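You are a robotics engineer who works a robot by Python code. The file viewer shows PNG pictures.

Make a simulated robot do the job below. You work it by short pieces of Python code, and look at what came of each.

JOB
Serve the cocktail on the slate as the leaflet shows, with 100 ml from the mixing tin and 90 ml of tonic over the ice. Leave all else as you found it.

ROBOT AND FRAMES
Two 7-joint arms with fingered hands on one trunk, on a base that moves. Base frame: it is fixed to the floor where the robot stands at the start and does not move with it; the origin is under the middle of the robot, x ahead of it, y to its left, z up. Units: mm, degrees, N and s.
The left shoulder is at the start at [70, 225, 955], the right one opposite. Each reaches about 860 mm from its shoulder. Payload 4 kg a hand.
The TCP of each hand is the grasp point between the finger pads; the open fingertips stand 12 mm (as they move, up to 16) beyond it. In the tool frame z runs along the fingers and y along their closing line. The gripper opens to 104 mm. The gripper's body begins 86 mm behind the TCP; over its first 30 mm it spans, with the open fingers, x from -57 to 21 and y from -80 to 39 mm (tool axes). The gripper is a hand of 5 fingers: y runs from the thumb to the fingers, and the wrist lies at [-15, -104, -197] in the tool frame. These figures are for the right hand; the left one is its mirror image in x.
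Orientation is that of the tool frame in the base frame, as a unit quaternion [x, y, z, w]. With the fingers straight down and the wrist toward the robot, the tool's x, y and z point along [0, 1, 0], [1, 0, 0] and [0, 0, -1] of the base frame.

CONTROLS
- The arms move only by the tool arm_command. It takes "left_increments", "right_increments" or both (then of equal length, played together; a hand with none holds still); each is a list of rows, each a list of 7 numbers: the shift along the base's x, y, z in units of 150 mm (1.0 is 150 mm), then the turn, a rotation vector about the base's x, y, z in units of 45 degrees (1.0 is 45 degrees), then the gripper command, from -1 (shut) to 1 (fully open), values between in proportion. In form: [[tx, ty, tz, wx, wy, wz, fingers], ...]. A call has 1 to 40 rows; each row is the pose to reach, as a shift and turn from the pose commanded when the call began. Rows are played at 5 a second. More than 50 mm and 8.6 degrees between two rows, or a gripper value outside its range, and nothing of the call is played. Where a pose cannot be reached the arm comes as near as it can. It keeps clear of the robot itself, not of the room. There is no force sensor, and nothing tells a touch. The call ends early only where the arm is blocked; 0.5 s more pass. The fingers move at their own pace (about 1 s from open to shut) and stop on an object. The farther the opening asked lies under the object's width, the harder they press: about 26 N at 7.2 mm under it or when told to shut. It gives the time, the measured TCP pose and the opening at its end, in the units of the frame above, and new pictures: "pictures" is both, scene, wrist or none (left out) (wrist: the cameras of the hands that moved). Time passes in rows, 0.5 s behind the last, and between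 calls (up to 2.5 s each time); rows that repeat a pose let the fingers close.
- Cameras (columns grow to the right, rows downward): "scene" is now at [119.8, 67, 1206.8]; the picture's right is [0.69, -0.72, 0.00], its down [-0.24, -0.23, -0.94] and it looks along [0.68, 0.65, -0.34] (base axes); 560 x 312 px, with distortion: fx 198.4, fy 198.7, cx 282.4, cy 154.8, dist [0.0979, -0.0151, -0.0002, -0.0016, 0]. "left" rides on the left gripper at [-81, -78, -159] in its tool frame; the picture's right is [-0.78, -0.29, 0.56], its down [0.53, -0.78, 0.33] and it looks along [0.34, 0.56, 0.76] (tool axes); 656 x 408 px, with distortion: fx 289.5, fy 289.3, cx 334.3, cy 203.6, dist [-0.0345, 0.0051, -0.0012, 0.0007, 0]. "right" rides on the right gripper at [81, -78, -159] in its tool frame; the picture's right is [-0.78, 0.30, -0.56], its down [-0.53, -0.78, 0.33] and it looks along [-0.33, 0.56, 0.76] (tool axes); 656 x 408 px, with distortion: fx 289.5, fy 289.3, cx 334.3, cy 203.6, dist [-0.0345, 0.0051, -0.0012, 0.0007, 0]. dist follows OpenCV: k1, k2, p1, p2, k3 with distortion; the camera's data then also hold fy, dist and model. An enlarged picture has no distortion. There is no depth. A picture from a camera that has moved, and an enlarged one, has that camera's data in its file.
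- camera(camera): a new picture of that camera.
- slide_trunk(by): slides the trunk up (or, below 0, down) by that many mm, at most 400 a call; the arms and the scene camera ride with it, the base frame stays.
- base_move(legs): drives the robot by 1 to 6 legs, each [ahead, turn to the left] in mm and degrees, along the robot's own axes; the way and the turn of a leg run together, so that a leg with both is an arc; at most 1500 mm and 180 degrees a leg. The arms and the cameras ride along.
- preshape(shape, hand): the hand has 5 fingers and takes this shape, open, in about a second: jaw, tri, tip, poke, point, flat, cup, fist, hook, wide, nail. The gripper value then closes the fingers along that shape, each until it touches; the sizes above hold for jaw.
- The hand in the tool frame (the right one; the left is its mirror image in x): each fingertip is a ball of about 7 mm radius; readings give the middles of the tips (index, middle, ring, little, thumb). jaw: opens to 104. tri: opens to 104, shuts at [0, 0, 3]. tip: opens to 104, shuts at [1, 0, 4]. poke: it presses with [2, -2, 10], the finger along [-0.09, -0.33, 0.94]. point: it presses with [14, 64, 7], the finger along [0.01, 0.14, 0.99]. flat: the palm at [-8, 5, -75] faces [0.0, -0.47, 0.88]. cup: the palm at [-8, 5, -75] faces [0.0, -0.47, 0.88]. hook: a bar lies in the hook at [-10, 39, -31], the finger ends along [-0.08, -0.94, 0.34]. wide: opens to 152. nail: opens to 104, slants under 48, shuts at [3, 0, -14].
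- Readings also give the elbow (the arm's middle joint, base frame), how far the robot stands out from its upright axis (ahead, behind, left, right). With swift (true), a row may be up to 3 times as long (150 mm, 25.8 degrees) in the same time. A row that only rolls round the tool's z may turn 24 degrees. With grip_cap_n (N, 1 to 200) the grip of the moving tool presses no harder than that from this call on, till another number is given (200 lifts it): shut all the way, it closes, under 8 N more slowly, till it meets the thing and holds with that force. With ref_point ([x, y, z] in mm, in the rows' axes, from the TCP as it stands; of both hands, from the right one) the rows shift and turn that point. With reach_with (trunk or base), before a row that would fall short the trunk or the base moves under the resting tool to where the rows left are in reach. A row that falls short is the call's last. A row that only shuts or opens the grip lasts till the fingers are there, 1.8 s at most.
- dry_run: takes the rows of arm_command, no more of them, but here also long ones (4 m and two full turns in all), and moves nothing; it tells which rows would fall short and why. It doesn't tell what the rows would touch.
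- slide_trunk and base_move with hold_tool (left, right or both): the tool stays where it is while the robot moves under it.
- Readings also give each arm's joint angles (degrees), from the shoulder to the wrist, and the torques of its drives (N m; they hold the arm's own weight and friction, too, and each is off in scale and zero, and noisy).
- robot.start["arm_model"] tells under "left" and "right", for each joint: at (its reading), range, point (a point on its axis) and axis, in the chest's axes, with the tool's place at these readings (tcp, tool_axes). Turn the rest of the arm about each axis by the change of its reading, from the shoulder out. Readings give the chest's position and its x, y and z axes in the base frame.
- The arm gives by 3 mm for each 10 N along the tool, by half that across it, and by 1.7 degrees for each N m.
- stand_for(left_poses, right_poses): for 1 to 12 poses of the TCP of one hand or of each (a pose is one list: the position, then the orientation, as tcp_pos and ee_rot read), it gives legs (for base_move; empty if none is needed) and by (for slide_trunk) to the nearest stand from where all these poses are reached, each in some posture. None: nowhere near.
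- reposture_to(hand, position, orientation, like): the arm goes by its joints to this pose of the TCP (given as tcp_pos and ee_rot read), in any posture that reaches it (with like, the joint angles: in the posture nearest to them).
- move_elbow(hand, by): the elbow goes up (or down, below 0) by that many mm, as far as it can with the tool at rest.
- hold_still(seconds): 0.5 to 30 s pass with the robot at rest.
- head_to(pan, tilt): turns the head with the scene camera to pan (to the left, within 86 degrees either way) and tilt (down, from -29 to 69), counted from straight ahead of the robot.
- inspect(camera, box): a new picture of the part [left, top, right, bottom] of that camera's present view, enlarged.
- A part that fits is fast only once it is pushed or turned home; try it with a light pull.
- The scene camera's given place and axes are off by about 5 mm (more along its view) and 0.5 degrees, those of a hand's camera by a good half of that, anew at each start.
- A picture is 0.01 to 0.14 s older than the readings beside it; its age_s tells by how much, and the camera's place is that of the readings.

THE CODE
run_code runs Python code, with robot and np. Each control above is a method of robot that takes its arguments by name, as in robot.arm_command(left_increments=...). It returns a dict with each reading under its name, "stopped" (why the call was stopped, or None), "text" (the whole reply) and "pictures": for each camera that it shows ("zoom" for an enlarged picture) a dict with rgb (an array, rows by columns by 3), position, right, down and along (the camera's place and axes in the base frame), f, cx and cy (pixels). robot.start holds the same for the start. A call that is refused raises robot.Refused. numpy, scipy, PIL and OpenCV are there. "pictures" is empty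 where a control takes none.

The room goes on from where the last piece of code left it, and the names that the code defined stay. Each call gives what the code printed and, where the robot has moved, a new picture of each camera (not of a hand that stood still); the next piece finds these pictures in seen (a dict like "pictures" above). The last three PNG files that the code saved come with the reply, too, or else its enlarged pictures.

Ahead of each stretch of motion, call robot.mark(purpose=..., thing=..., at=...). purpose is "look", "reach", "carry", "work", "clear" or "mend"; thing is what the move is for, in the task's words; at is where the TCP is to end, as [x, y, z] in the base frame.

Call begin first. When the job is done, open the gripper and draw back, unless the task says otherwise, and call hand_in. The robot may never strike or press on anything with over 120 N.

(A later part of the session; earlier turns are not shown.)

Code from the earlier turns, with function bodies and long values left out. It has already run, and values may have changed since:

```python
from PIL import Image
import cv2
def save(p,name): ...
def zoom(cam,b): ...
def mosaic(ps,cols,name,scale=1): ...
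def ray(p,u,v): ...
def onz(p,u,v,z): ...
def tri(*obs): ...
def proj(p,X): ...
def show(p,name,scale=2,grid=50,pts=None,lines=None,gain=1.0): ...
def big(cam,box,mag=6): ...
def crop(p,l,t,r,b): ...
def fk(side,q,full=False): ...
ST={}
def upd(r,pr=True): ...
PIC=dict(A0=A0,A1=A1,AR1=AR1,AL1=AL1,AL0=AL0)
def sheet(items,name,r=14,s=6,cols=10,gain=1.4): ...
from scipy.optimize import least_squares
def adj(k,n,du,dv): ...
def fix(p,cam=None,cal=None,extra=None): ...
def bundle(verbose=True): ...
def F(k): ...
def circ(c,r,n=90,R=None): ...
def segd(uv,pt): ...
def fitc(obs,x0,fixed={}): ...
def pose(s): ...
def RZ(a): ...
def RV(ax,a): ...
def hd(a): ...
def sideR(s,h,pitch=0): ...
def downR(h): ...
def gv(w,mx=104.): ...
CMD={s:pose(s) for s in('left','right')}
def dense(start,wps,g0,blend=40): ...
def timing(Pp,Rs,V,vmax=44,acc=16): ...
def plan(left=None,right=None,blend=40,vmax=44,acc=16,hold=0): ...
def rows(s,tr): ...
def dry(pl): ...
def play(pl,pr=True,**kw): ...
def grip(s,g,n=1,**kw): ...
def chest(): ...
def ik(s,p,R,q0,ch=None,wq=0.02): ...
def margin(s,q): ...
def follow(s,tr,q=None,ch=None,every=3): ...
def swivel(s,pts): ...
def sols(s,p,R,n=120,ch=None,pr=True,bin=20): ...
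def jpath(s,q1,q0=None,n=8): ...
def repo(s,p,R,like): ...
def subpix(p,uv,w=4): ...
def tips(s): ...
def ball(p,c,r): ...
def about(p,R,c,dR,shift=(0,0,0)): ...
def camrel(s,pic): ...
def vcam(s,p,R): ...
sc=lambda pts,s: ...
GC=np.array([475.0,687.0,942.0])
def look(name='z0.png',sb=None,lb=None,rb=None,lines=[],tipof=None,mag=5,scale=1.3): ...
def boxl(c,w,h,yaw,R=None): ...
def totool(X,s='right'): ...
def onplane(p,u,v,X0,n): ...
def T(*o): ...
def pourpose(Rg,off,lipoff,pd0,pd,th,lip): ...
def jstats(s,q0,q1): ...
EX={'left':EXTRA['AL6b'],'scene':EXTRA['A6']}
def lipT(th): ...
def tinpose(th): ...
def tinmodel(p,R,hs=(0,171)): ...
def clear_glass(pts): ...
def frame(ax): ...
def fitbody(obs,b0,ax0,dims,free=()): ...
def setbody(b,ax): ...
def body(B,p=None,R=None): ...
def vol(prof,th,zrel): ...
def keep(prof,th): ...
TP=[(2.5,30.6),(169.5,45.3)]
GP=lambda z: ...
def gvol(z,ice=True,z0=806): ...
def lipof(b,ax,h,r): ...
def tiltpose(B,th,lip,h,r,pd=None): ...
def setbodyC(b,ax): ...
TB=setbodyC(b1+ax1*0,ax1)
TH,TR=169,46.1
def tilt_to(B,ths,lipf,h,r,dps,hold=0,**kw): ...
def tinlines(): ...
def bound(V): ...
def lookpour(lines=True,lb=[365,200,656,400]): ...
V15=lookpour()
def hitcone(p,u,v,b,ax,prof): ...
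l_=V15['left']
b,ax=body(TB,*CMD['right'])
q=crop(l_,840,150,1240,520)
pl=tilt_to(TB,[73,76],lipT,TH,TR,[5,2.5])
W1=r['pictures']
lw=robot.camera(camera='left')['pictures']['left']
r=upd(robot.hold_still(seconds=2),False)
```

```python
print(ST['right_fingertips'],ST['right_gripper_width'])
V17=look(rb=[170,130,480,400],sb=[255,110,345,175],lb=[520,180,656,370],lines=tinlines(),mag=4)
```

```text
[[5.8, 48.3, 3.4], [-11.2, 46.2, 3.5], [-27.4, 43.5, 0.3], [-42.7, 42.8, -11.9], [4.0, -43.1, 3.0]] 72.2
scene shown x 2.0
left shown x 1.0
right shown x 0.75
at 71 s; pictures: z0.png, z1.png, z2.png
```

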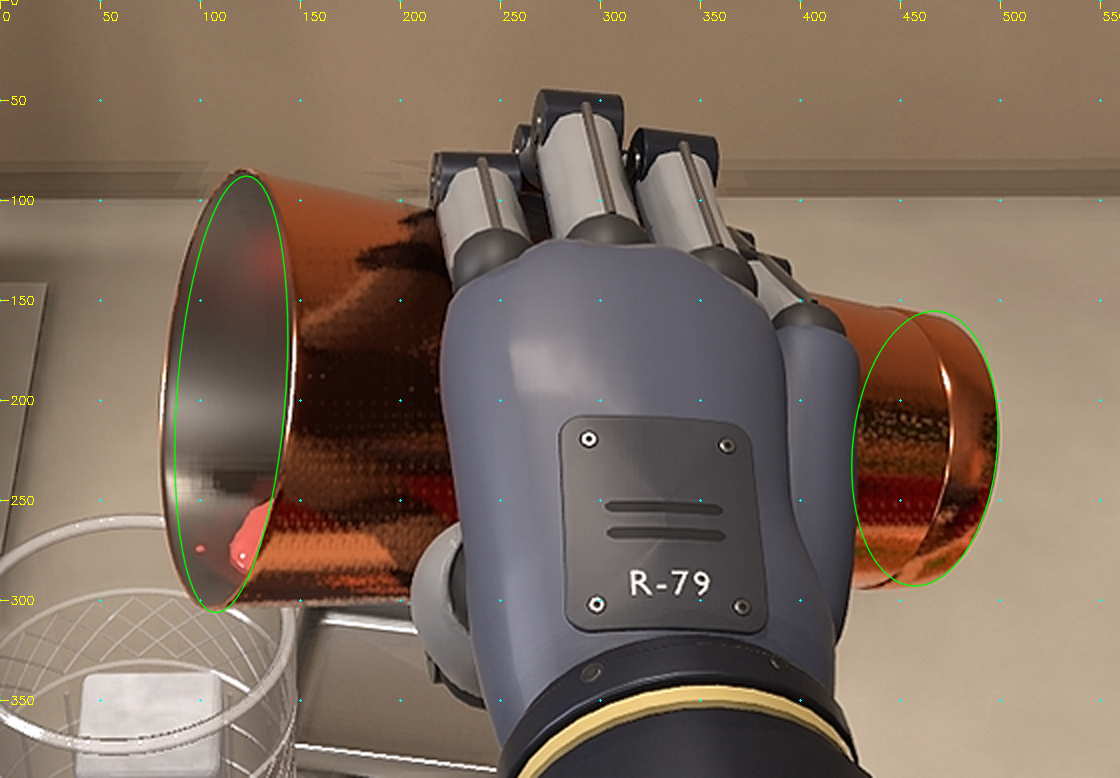

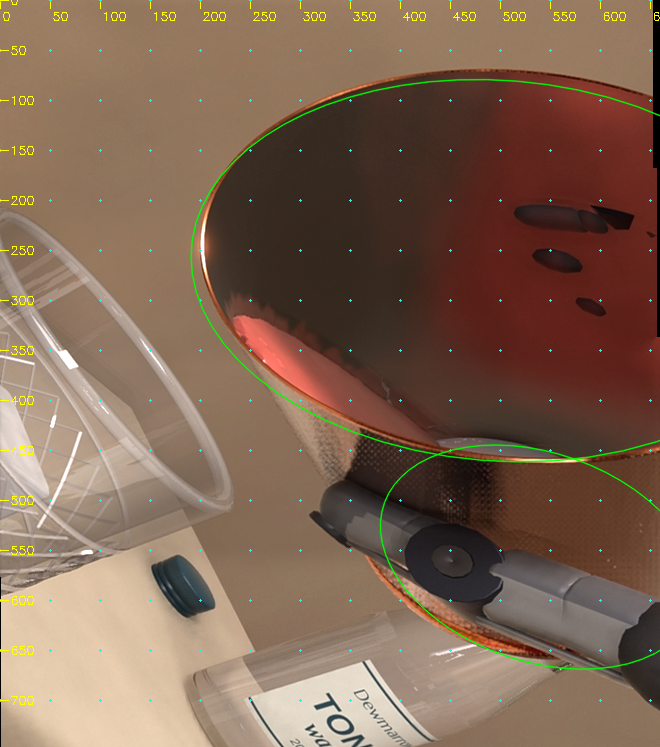

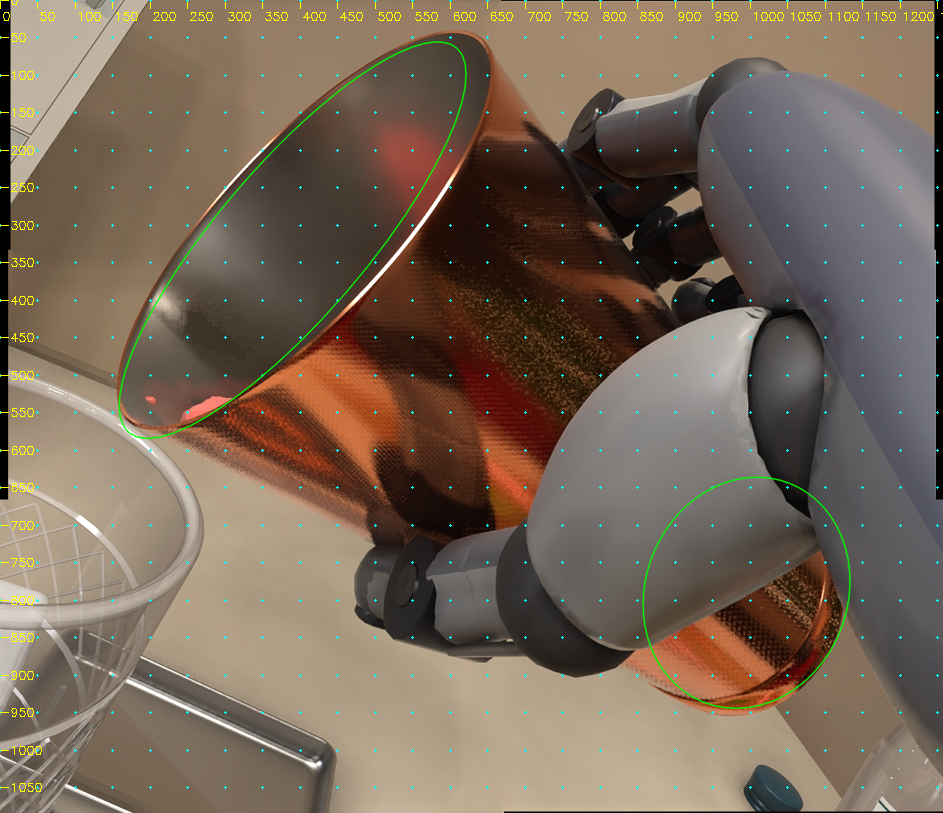

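```python
s_,l_,r_=V17['scene'],V17['left'],V17['right']
b,ax=body(TB,*CMD['right'])
obs=[(s_,'top',sc([(162,430),(170,560),(210,612),(262,540),(295,400),(292,260),(245,170),(200,235),(175,320)],2)),(l_,'top',[(202,245),(232,162),(330,95),(480,70),(640,92),(230,337),(320,405),(440,448),(555,461),(650,450)]),
(s_,'bot',sc([(997,440),(985,360),(945,320),(985,520),(945,572)],2)),(l_,'bot',[(368,562),(410,610),(470,645),(540,661)])]
b1,ax1=fitbody(obs,b,ax,dict(top=(169,46.1),bot=(2,32)),free=[('top',0),('top',1),('bot',1)])
th=np.degrees(np.arccos(ax1[2]));print(b,b1,th,np.degrees(np.arctan2(ax1[1],ax1[0]))%360,lipof(b1,ax1,169,45.3))
for uv in [(243,316),(270,325),(320,355),(370,390),(420,430)]:
    X=hitcone(l_,*uv,b1,ax1,TP);print(X, None if X is None else round(vol(TP,th,X[2]-b1[2])))
for uv in sc([(230,548),(240,522),(262,505)],2):
    X=hitcone(s_,*uv,b1,ax1,TP);print(X, None if X is None else round(vol(TP,th,X[2]-b1[2])))
print(keep(TP,th))
```

```text
rms mm 0.51 {'top': [np.float64(172.91087380297614), np.float64(46.611623374600775)], 'bot': [2, np.float64(31.91546232366263)]}
[659.3 729.5 964.5] [659.7 733.5 959.7] 73.63257819290388 194.58108589052412 [490.4 689.5 963.9]
[515.  716.  962.6] 118
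[535.9 728.7 963.1] 123
[570.6 743.3 963.6] 128
[604.  753.4 964.2] 133
[637.4 760.5 964.3] 135
[498.9 692.2 962.2] 115
[500.6 701.  962.3] 116
[505.2 707.  962.3] 116
131.92729758842043
at 71 s; pictures: none, as the robot has not moved
```

```python
TH,TR=172.5,46.5;TP=[(2.5,30.7),(172.5,45.7)]
TB=setbodyC(b1,ax1);PD=194.5
print({t:round(keep(TP,t)) for t in np.arange(73,85,1)})
pl=tilt_to(TB,[77],lipT,TH,TR,[2.5]);r=play(pl,pictures='both')
W1=r['pictures']
lw=robot.camera(camera='left')['pictures']['left']
r=upd(robot.hold_still(seconds=2),False)
V18=lookpour();print(ST['right_fingertips'])
mosaic([W1['right'],lw],2,'z2.png')
```

```text
{np.int64(73): 149, np.int64(74): 132, np.int64(75): 115, np.int64(76): 99, np.int64(77): 83, np.int64(78): 69, np.int64(79): 55, np.int64(80): 42, np.int64(81): 30, np.int64(82): 20, np.int64(83): 11, np.int64(84): 4}
right t 72.6 tcp [555.3 707.4 989.9] err [ 1.5  1.8 -1.1] rot err [0.  0.1 0. ] w 72.2 q [56.0, 26.5, -74.2, 128.2, -25.1, -90.2, 75.4] el [889.6, 497.7, 938.8]
[[5.8, 48.3, 3.4], [-11.2, 46.2, 3.5], [-27.4, 43.5, 0.3], [-42.7, 42.8, -11.9], [4.0, -43.1, 3.0]]
at 80 s; pictures: scene, right, z0.png, z1.png, z2.png
```

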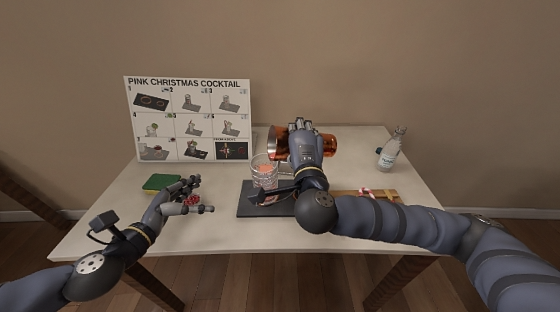

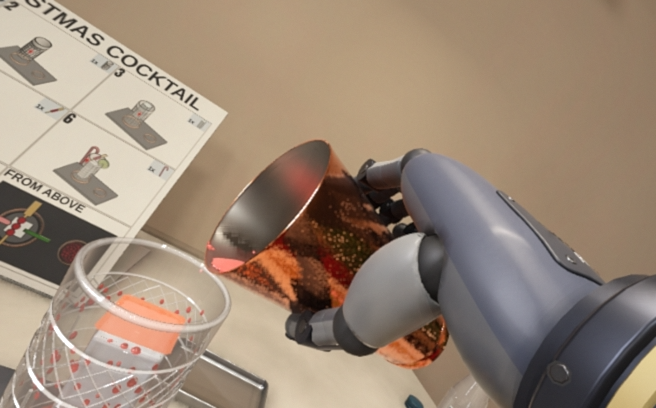

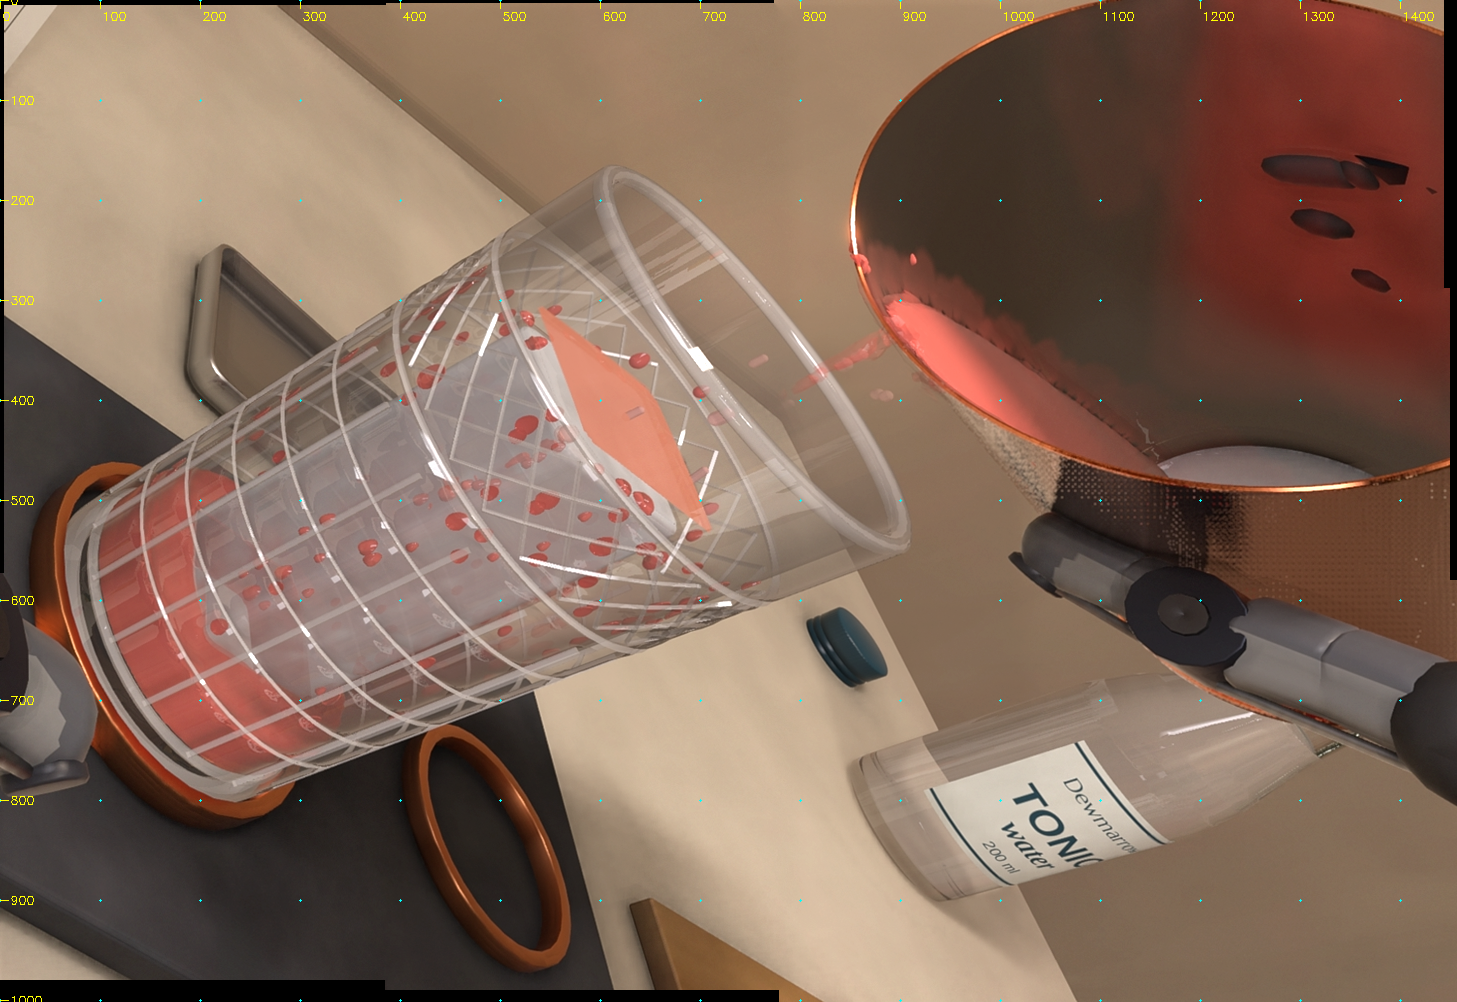

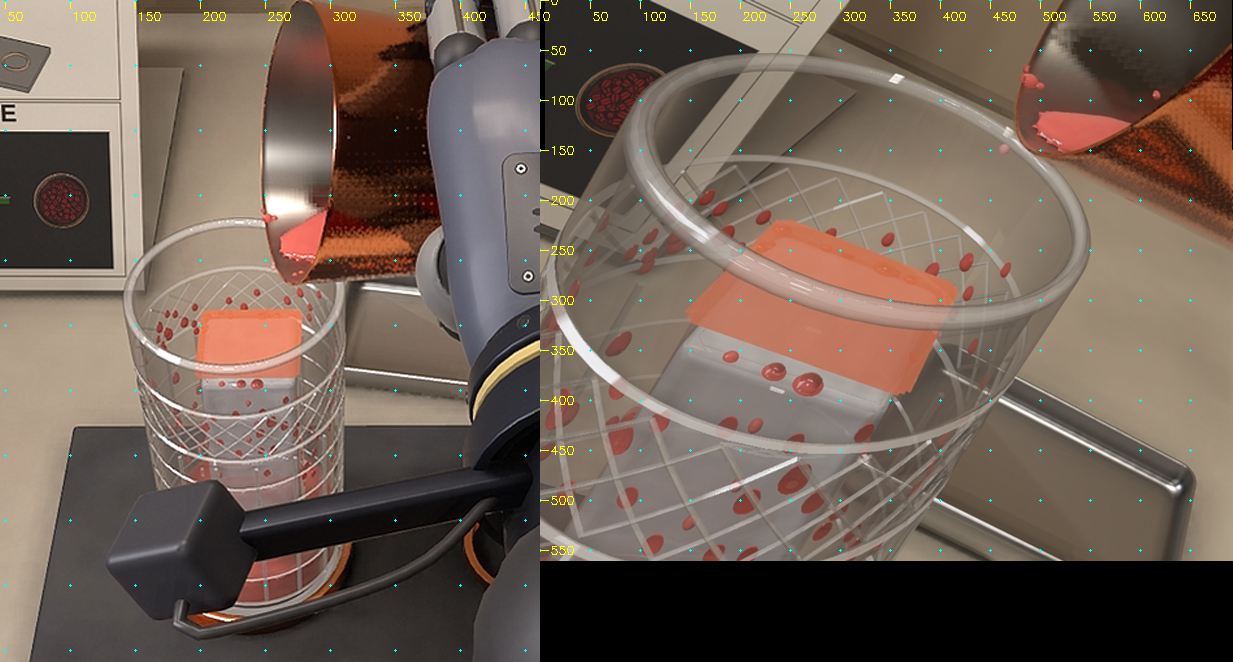

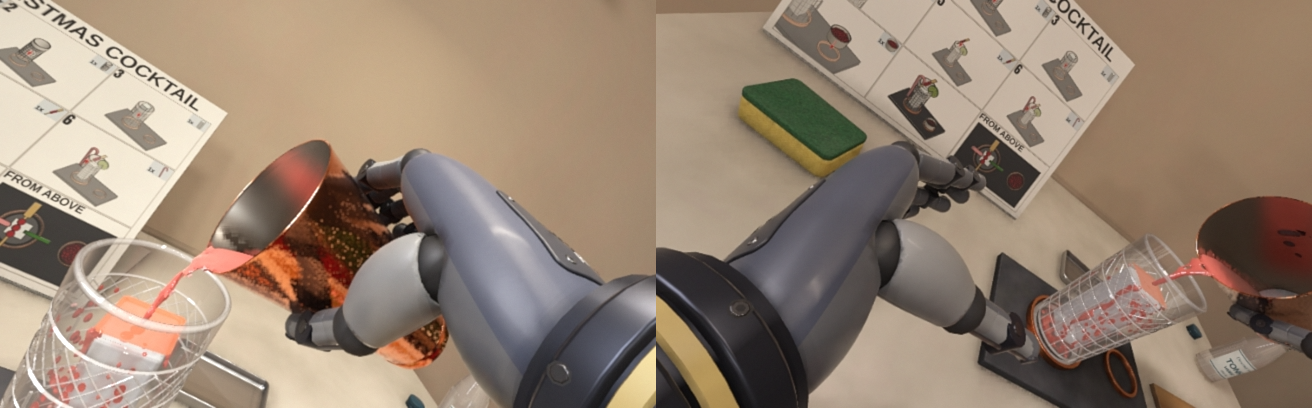

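```python
def unroll(p,name=None,zs=(800,900),side='near',rf=None,ret=False,s=7):
    """the glass wall as seen from p: columns = angle, rows = height"""
    a0=np.arctan2(*(p['position'][:2]-GC[:2])[::-1])+(0 if side=='near' else np.pi)
    an=a0+np.radians(np.arange(-88,88,0.25));z=np.arange(zs[1],zs[0],-1/s);A,Z=np.meshgrid(an,z);r=(rf or GP)(Z)
    X=np.stack([GC[0]+r*np.cos(A),GC[1]+r*np.sin(A),Z],-1).reshape(-1,3);uv=proj(p,X).reshape(*A.shape,2).astype(np.float32)
    im=cv2.remap(np.clip(p['rgb']*1.4,0,255).astype(np.uint8),uv[...,0],uv[...,1],cv2.INTER_CUBIC)
    if ret: return im,z
    for zz in range(zs[0],zs[1],2):
        y=int(round((zs[1]-zz)*s))
        for x in(0,im.shape[1]//2-4,im.shape[1]-10): cv2.line(im,(x,y),(x+(10 if zz%10==0 else 4),y),(0,255,0),1)
        if zz%10==0: cv2.putText(im,str(zz),(12,y+4),0,0.45,(0,255,0),1)
    return im
def level(zs,name='z0.png',box=[365,225,520,380]):
    p=fix(big('left',box,6),extra=EX['left'])
    mosaic([unroll(p,zs=zs,s=10),unroll(p,zs=zs,side='far',s=10)],2,name);return p
LV1=level((798,850));show(crop(LV1,30,380,560,860),'z1.png',2,50,gain=1.4)
```

```text
at 80 s; pictures: z0.png, z1.png
```

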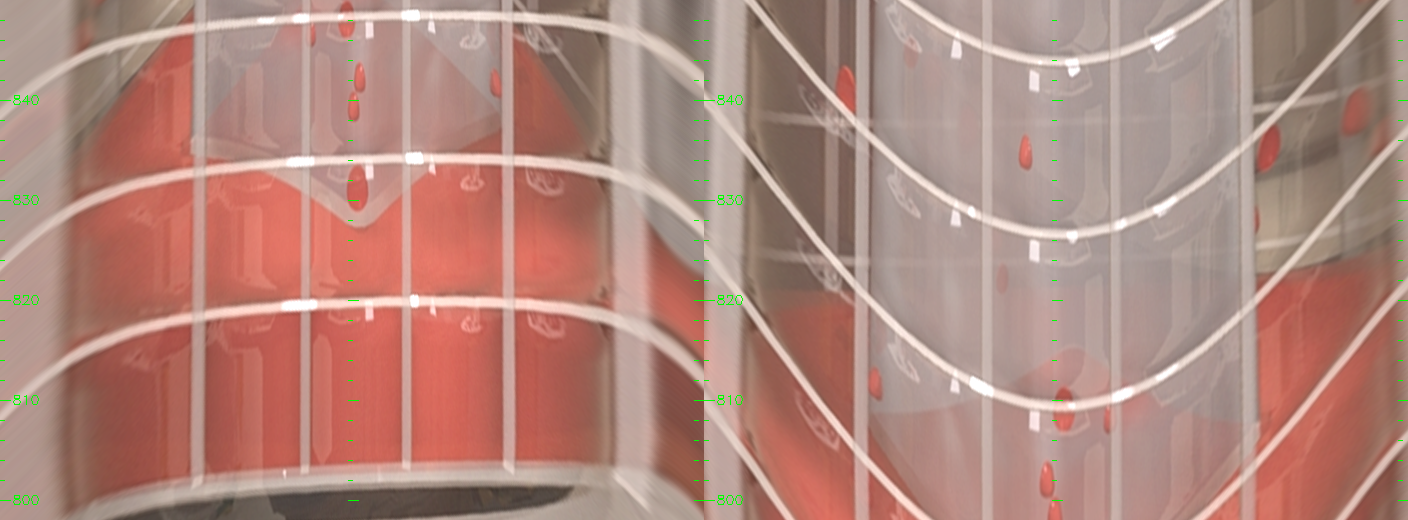

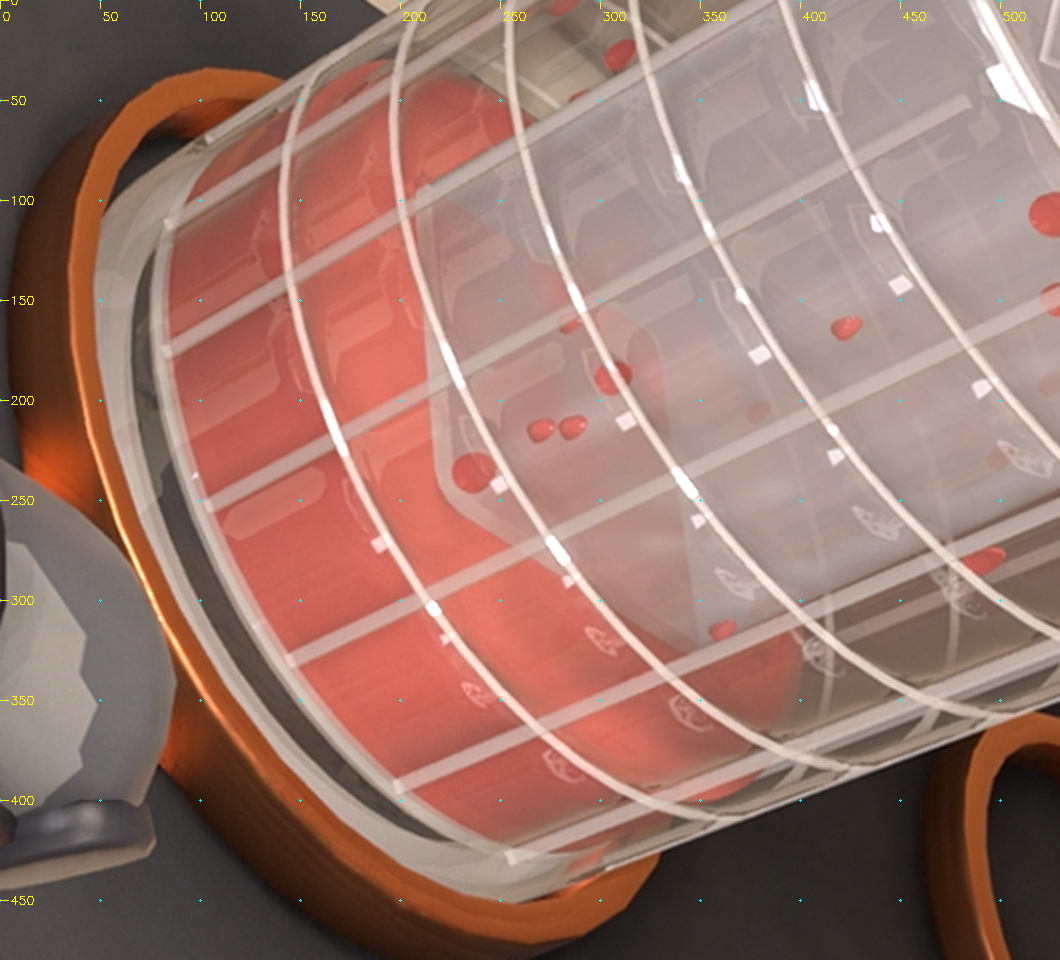

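```python
from scipy.ndimage import map_coordinates,gaussian_filter
def ridge_fit(pics,c0,rings,half=1.6,angs=None):
    """fit centre and ring heights/radii to the bright cut rings (near side)"""
    c=np.array(c0,float);Rg=np.array(rings,float)
    for it in range(3):
        O=[]
        for p in pics:
            g=gaussian_filter(p['rgb'].astype(float)[...,2],1.0);a0=np.arctan2(*(p['position'][:2]-c)[::-1])
            for i,(z,r) in enumerate(Rg):
                an=a0+np.radians(np.arange(-72,73,4));X=np.c_[c[0]+r*np.cos(an),c[1]+r*np.sin(an),np.full(len(an),z)]
                X2=np.c_[c[0]+r*np.cos(an+.01),c[1]+r*np.sin(an+.01),np.full(len(an),z)];uv=proj(p,X);tg=proj(p,X2)-uv;tg/=np.linalg.norm(tg,axis=1)[:,None];nn=np.c_[-tg[:,1],tg[:,0]]
                mm=np.linalg.norm(X[0]-p['position'])/p['f'];s=np.arange(-half/mm,half/mm,0.25)
                for k in range(len(an)):
                    v=map_coordinates(g,[uv[k,1]+s*nn[k,1],uv[k,0]+s*nn[k,0]],order=1);j=v.argmax()
                    if 2<j<len(s)-3 and v[j]-max(v[0],v[-1])>12:
                        w=np.clip(v-(v[j]+max(v[0],v[-1]))/2,0,None);O.append((p,i,an[k],uv[k]+nn[k]*(s@w/w.sum()),nn[k],mm))
        def res(x):
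            o=[]
            for p in pics:
                Q=[t for t in O if t[0] is p];i=np.array([t[1] for t in Q]);a=np.array([t[2] for t in Q]);z=x[4+i];r=x[2]+x[3]*(z-870)
                uv=proj(p,np.c_[x[0]+r*np.cos(a),x[1]+r*np.sin(a),z]);o.append(((uv-np.array([t[3] for t in Q]))*np.array([t[4] for t in Q])).sum(1)*np.array([t[5] for t in Q]))
            return np.concatenate(o)
        s=least_squares(res,np.r_[c,36.5,0.03,Rg[:,0]],loss='soft_l1',f_scale=0.2);c=s.x[:2];Rg=np.c_[s.x[4:],s.x[2]+s.x[3]*(s.x[4:]-870)]
    print(len(O),'rms',np.sqrt(np.mean(s.fun**2)).round(2),np.round(s.x[:4],3).tolist(),np.round(Rg,2).tolist());return c,Rg
r0=[(z,36.2+(z-864)*0.033) for z in(822,836,850,864,878.3,894,918.3)]
pl6=fix(PIC['AL6c'],extra=EX['left']);ps6=fix(PIC['A6c'],extra=EX['scene'])
cL,RL=ridge_fit([pl6],GC[:2],r0)
cS,RS=ridge_fit([ps6],GC[:2],r0)
cB,RB=ridge_fit([pl6,ps6],GC[:2],r0)
c2,R2=ridge_fit([LV1],GC[:2],r0[:6])
```

```text
236 rms 0.13 [473.89, 686.123, 36.685, 0.021] [[823.57, 35.7], [837.5, 35.99], [851.4, 36.29], [865.31, 36.59], [879.23, 36.88], [895.09, 37.22], [918.97, 37.73]]
235 rms 0.1 [474.467, 689.011, 37.132, 0.027] [[819.82, 35.76], [833.98, 36.15], [848.17, 36.54], [862.35, 36.92], [876.47, 37.31], [892.58, 37.75], [916.72, 38.41]]
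476 rms 0.12 [474.799, 686.963, 36.89, 0.025] [[822.68, 35.72], [836.72, 36.07], [850.73, 36.42], [864.74, 36.76], [878.74, 37.11], [894.7, 37.5], [918.69, 38.09]]
207 rms 0.1 [476.838, 690.529, 37.537, 0.024] [[820.01, 36.33], [834.24, 36.68], [848.48, 37.02], [862.7, 37.36], [876.93, 37.7], [893.13, 38.09]]
at 80 s; pictures: none, as the robot has not moved
```

```python
GC=np.array([474.8,687.0,942.0]);GO=lambda z:36.9+0.026*(z-870)
def profile_img(p,zs,s=12,xr=42):
    """orthographic-like side view: columns = distance of the ray from the axis, rows = height at the tangent point"""
    v=GC[:2]-p['position'][:2];D=np.linalg.norm(v);v/=D;n=np.array([v[1],-v[0]])
    x=np.arange(-xr,xr,1/s);z=np.arange(zs[1],zs[0],-1/s);Xx,Z=np.meshgrid(x,z)
    Pxy=GC[:2]+(Xx*np.sqrt(1-(Xx/D)**2))[...,None]*n-(Xx**2/D)[...,None]*v
    uv=proj(p,np.concatenate([Pxy,Z[...,None]],-1).reshape(-1,3)).reshape(*Xx.shape,2).astype(np.float32)
    im=cv2.remap(np.clip(p['rgb']*1.4,0,255).astype(np.uint8),uv[...,0],uv[...,1],cv2.INTER_CUBIC);raw=im.copy()
    for xx in range(-xr+1,xr):
        c=int(round((xx+xr)*s));cv2.line(im,(c,0),(c,14 if xx%5==0 else 6),(0,255,0),1)
        if xx%5==0: cv2.putText(im,str(xx),(c-8,28),0,0.45,(0,255,0),1)
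    for zz in range(zs[0],zs[1],2):
        y=int(round((zs[1]-zz)*s));cv2.line(im,(0,y),(10 if zz%10==0 else 4,y),(0,255,0),1)
        if zz%10==0: cv2.putText(im,str(zz),(12,y+4),0,0.45,(0,255,0),1)
    return im,raw,x,z
im,raw,x,z=profile_img(LV1,(780,850),s=16);Image.fromarray(im).save('z0.png')
red=raw[...,0].astype(float)-raw[...,1]
for zz in(808,812,816,820):
    row=red[np.abs(z-zz)<1].mean(0);i=np.where(row>45)[0];i=i[np.abs(x[i])<35];print(zz,x[i[0]].round(2),x[i[-1]].round(2))
im2,_,_,_=profile_img(pl6,(780,850),s=16);Image.fromarray(im2).save('z1.png')
```

```text
808 -34.94 34.94
812 -34.94 32.62
816 -34.69 32.44
820 -34.94 32.88
at 80 s; pictures: z0.png, z1.png
```

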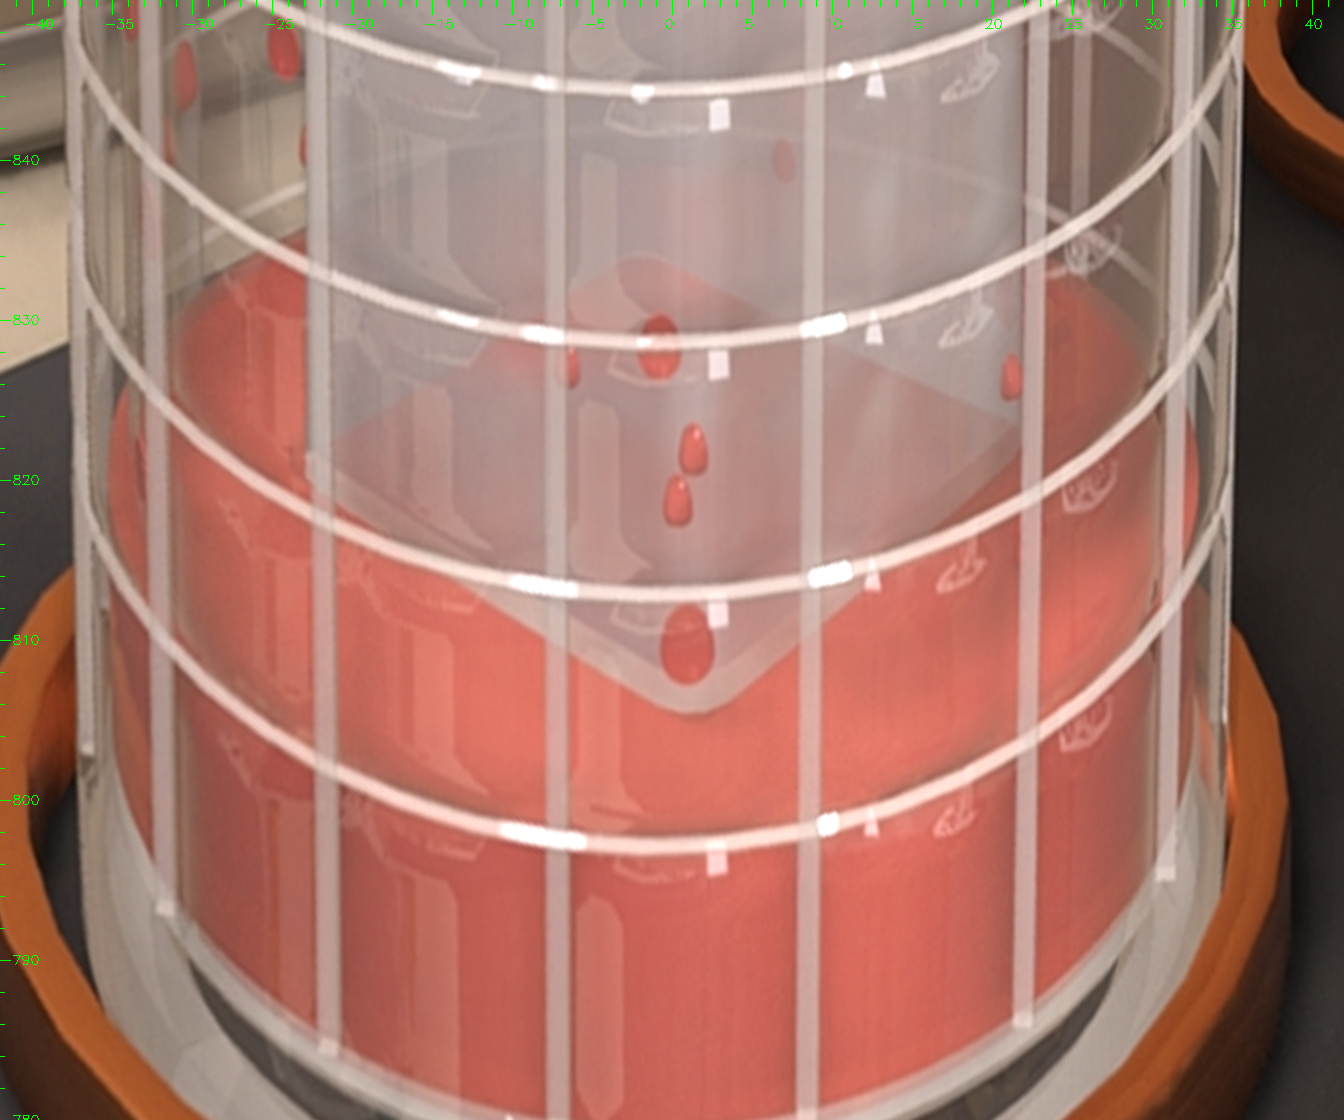

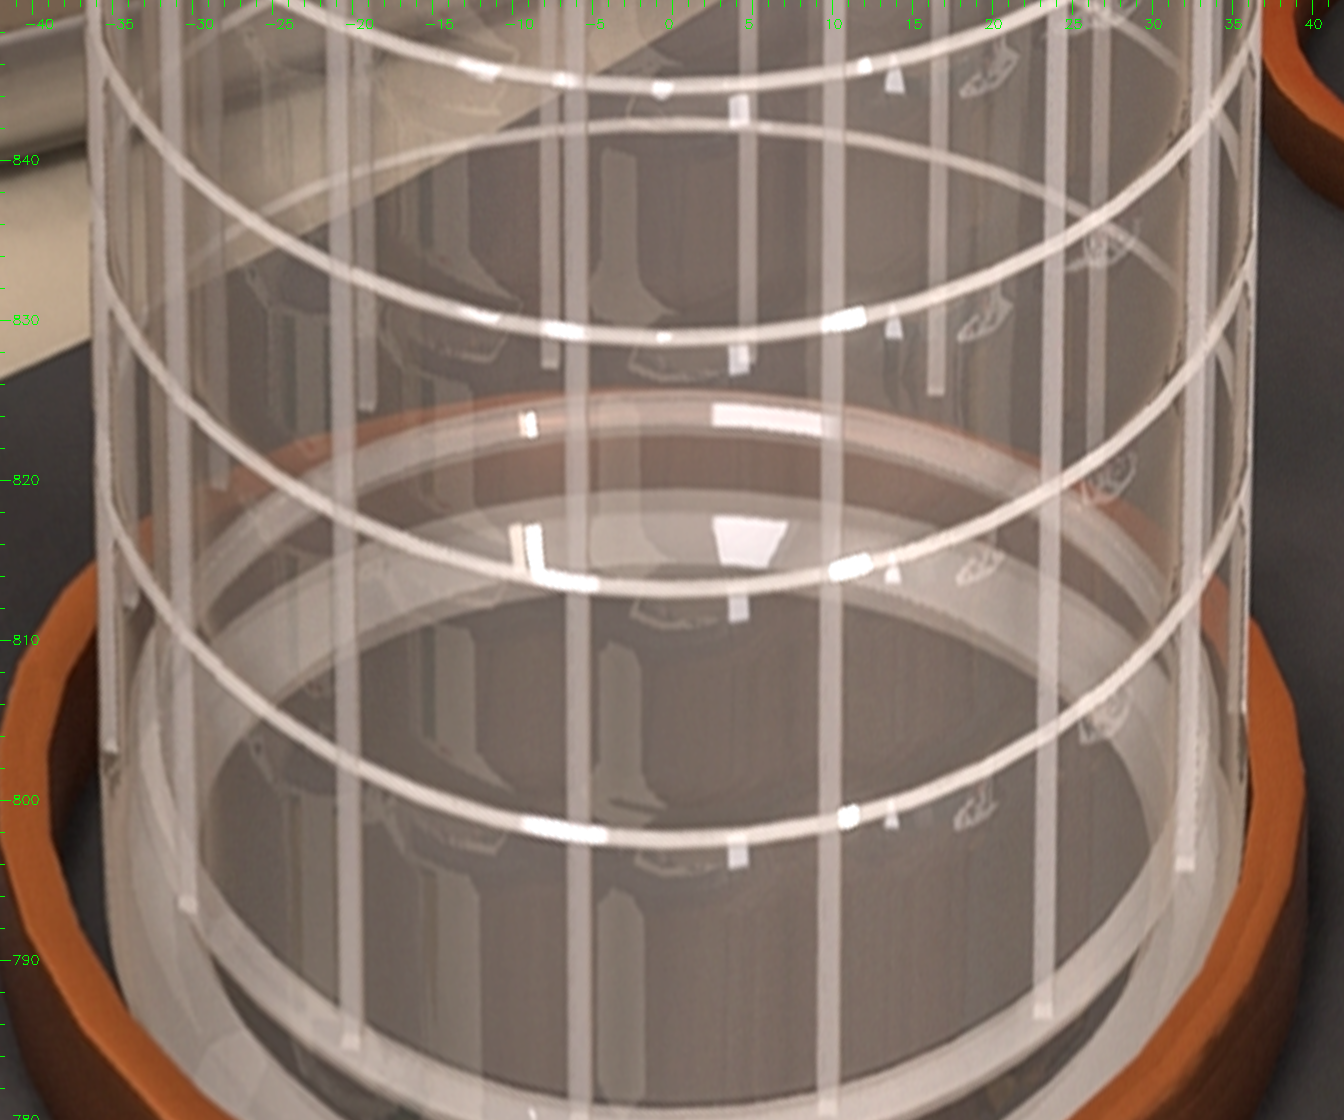

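```python
GP=lambda z:33.9+0.026*(np.asarray(z)-820)
def gvol(z,ice=True,z0=804):
    zz=np.linspace(z0,z,100);return float(np.trapezoid(np.pi*GP(zz)**2-(1020 if ice else 0),zz)/1000)-0.4
print({z:round(gvol(z),1) for z in range(820,882,3)})
pl=tilt_to(TB,[80],lipT,TH,TR,[2]);r=play(pl,pictures='both')
W1=r['pictures']
lw=robot.camera(camera='left')['pictures']['left']
r=upd(robot.hold_still(seconds=1.5),False);print(ST['right_fingertips'])
def level(zs,name='z0.png',box=[365,225,530,380]):
    p=fix(big('left',box,6),extra=EX['left']);Image.fromarray(profile_img(p,zs,s=14)[0]).save(name);return p
LV2=level((800,870))
mosaic([W1['right'],lw],2,'z2.png')
V19=look(sb=[255,110,345,175],lines=tinlines()) if False else None
T19=(fix(big('scene',[255,110,345,175]),extra=EX['scene']),fix(big('left',[520,180,656,370],4),extra=EX['left']))
a=show(T19[0],None,2,50,lines=tinlines(),gain=1.3)[:740];b=show(T19[1],None,1,50,lines=tinlines(),gain=1.3)[:740]
Image.fromarray(np.hstack([a,b])).save('z1.png');print(a.shape)
```

```text
{820: 40.3, 823: 48.1, 826: 56.0, 829: 63.9, 832: 71.8, 835: 79.8, 838: 87.9, 841: 96.0, 844: 104.1, 847: 112.3, 850: 120.6, 853: 128.9, 856: 137.2, 859: 145.6, 862: 154.1, 865: 162.6, 868: 171.1, 871: 179.7, 874: 188.4, 877: 197.1, 880: 205.9}
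right t 81.5 tcp [551.4 705.  993.7] err [-0.6 -0.2  0.2] rot err [-0.1  0.1  0.1] w 72.2 q [57.5, 26.2, -75.4, 128.2, -24.8, -91.1, 73.2] el [887.4, 503.7, 947.6]
[[5.8, 48.3, 3.4], [-11.2, 46.2, 3.5], [-27.4, 43.5, 0.3], [-42.7, 42.8, -11.9], [4.0, -43.1, 3.0]]
(740, 1120, 3)
at 87 s; pictures: scene, right, z0.png, z2.png, z1.png
```

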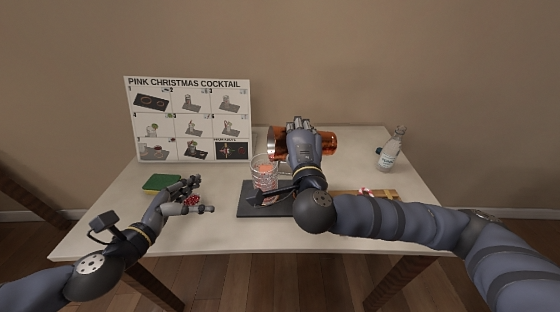

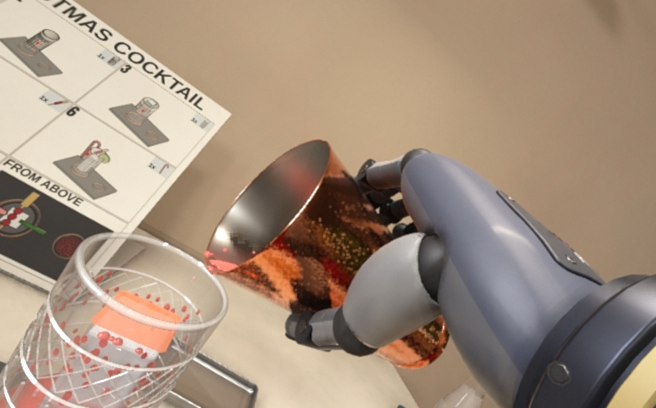

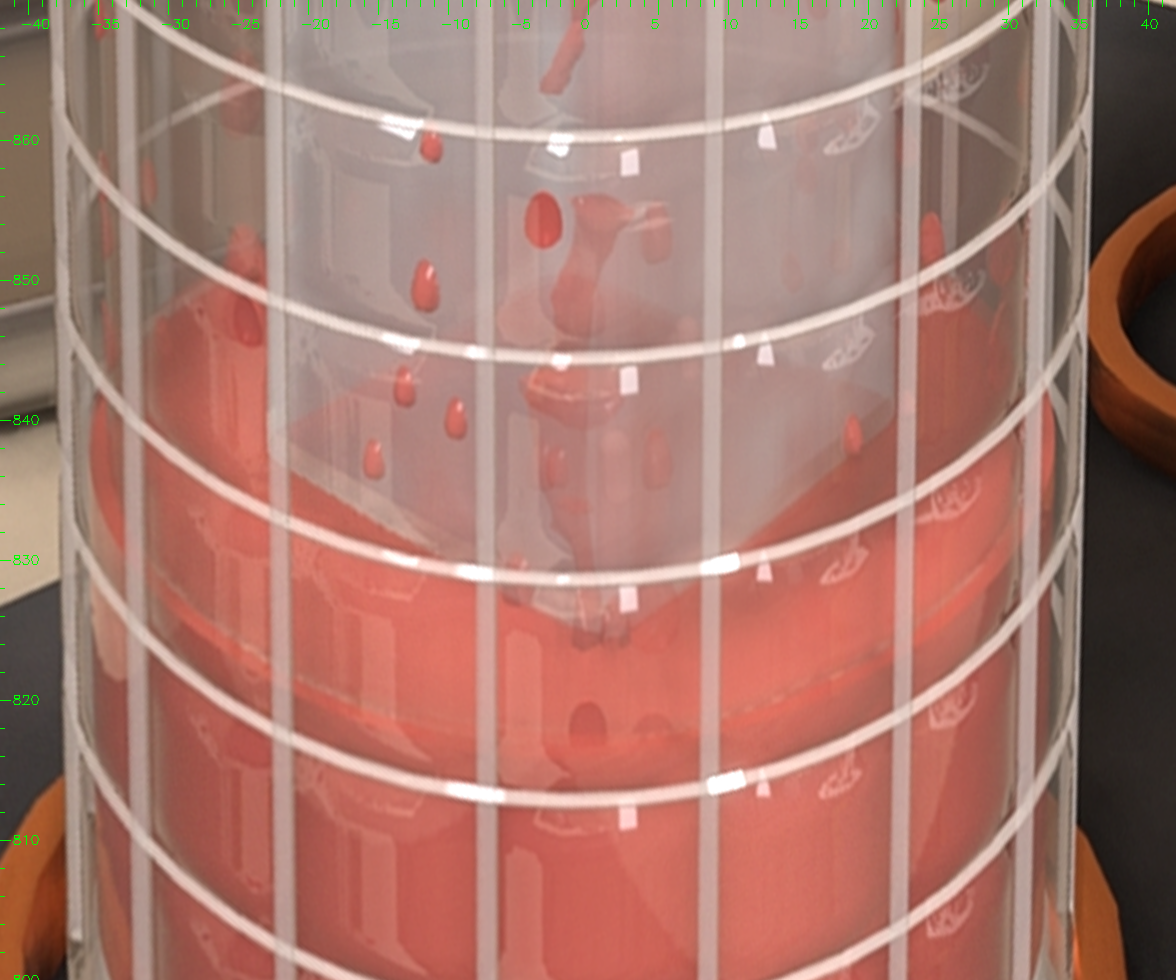

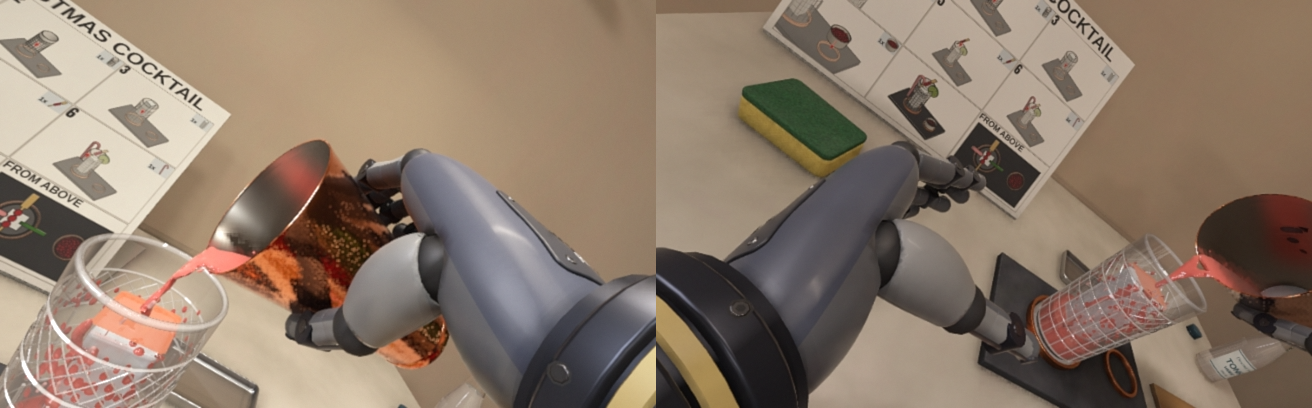

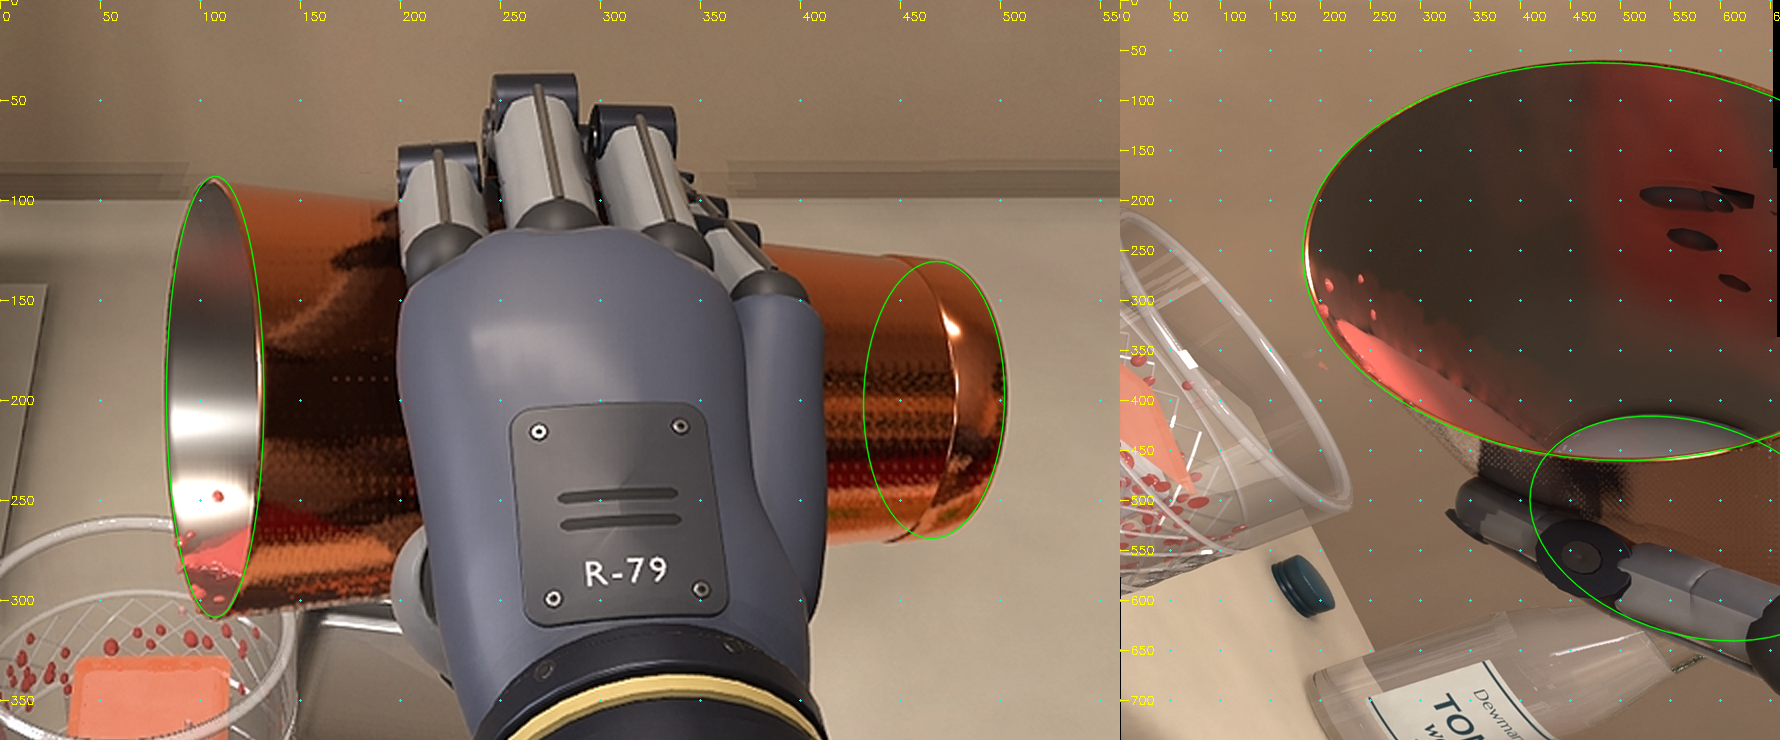

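```python
LV3=level((806,862));print(robot.camera(camera='left')['text'][:200])
```

```text
taken
at 88 s; pictures: z0.png
```

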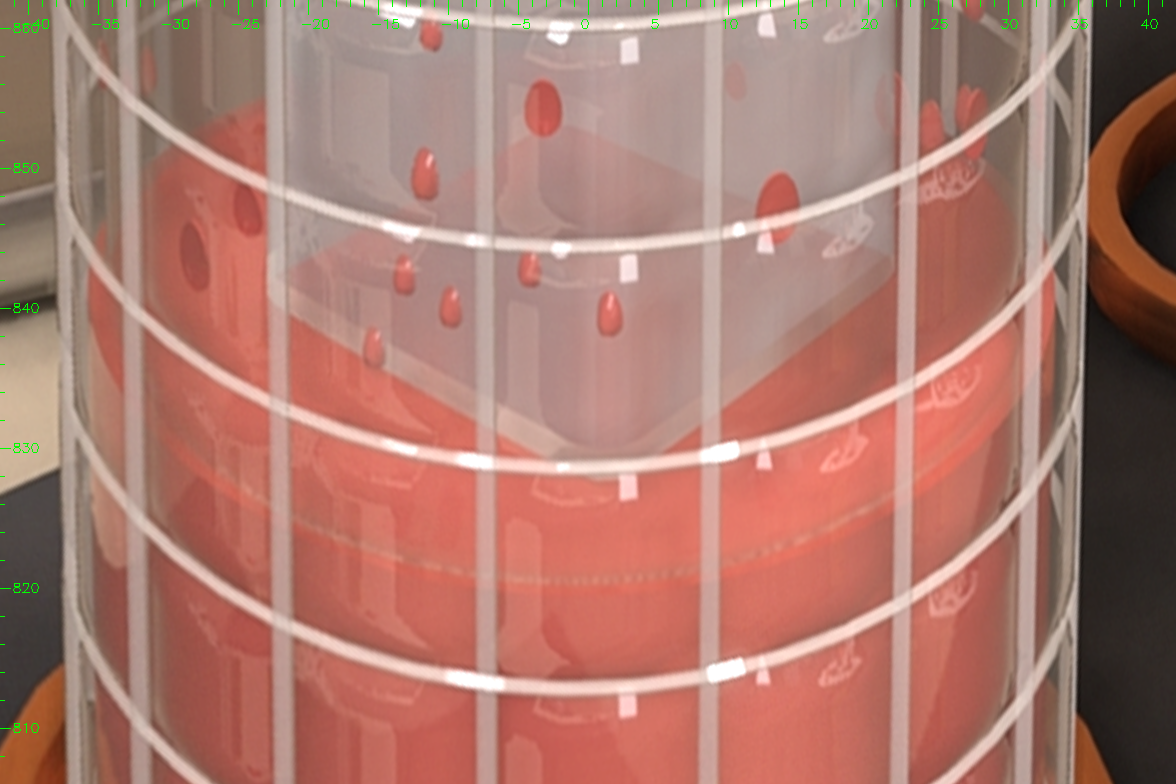

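```python
def strip(p,zs,s=20):
    im,raw,x,z=profile_img(p,zs,s=s,xr=42);f=raw.astype(float);f=np.clip((f-f.mean())*1.6+140,0,255).astype(np.uint8);f[:30]=im[:30];f[:,:50]=im[:,:50]
    return np.hstack([f[:,:14*s],np.zeros((f.shape[0],4,3),np.uint8),f[:,-14*s:]])
Image.fromarray(np.hstack([strip(pl6,(790,840)),strip(pl6,(900,950)),strip(LV3,(800,850))])).save('z0.png')
r20=fix(big('right',[170,130,480,400],4))
a=V17['right']['rgb'];b=r20['rgb'];print(a.shape,b.shape)
g=np.stack([cv2.cvtColor(a,cv2.COLOR_RGB2GRAY)]+[cv2.cvtColor(b,cv2.COLOR_RGB2GRAY)]*2,-1);Image.fromarray(np.clip(g*1.4,0,255).astype(np.uint8)).save('z1.png')
```

```text
(1084, 1257, 3) (1084, 1257, 3)
at 88 s; pictures: z0.png, z1.png
```

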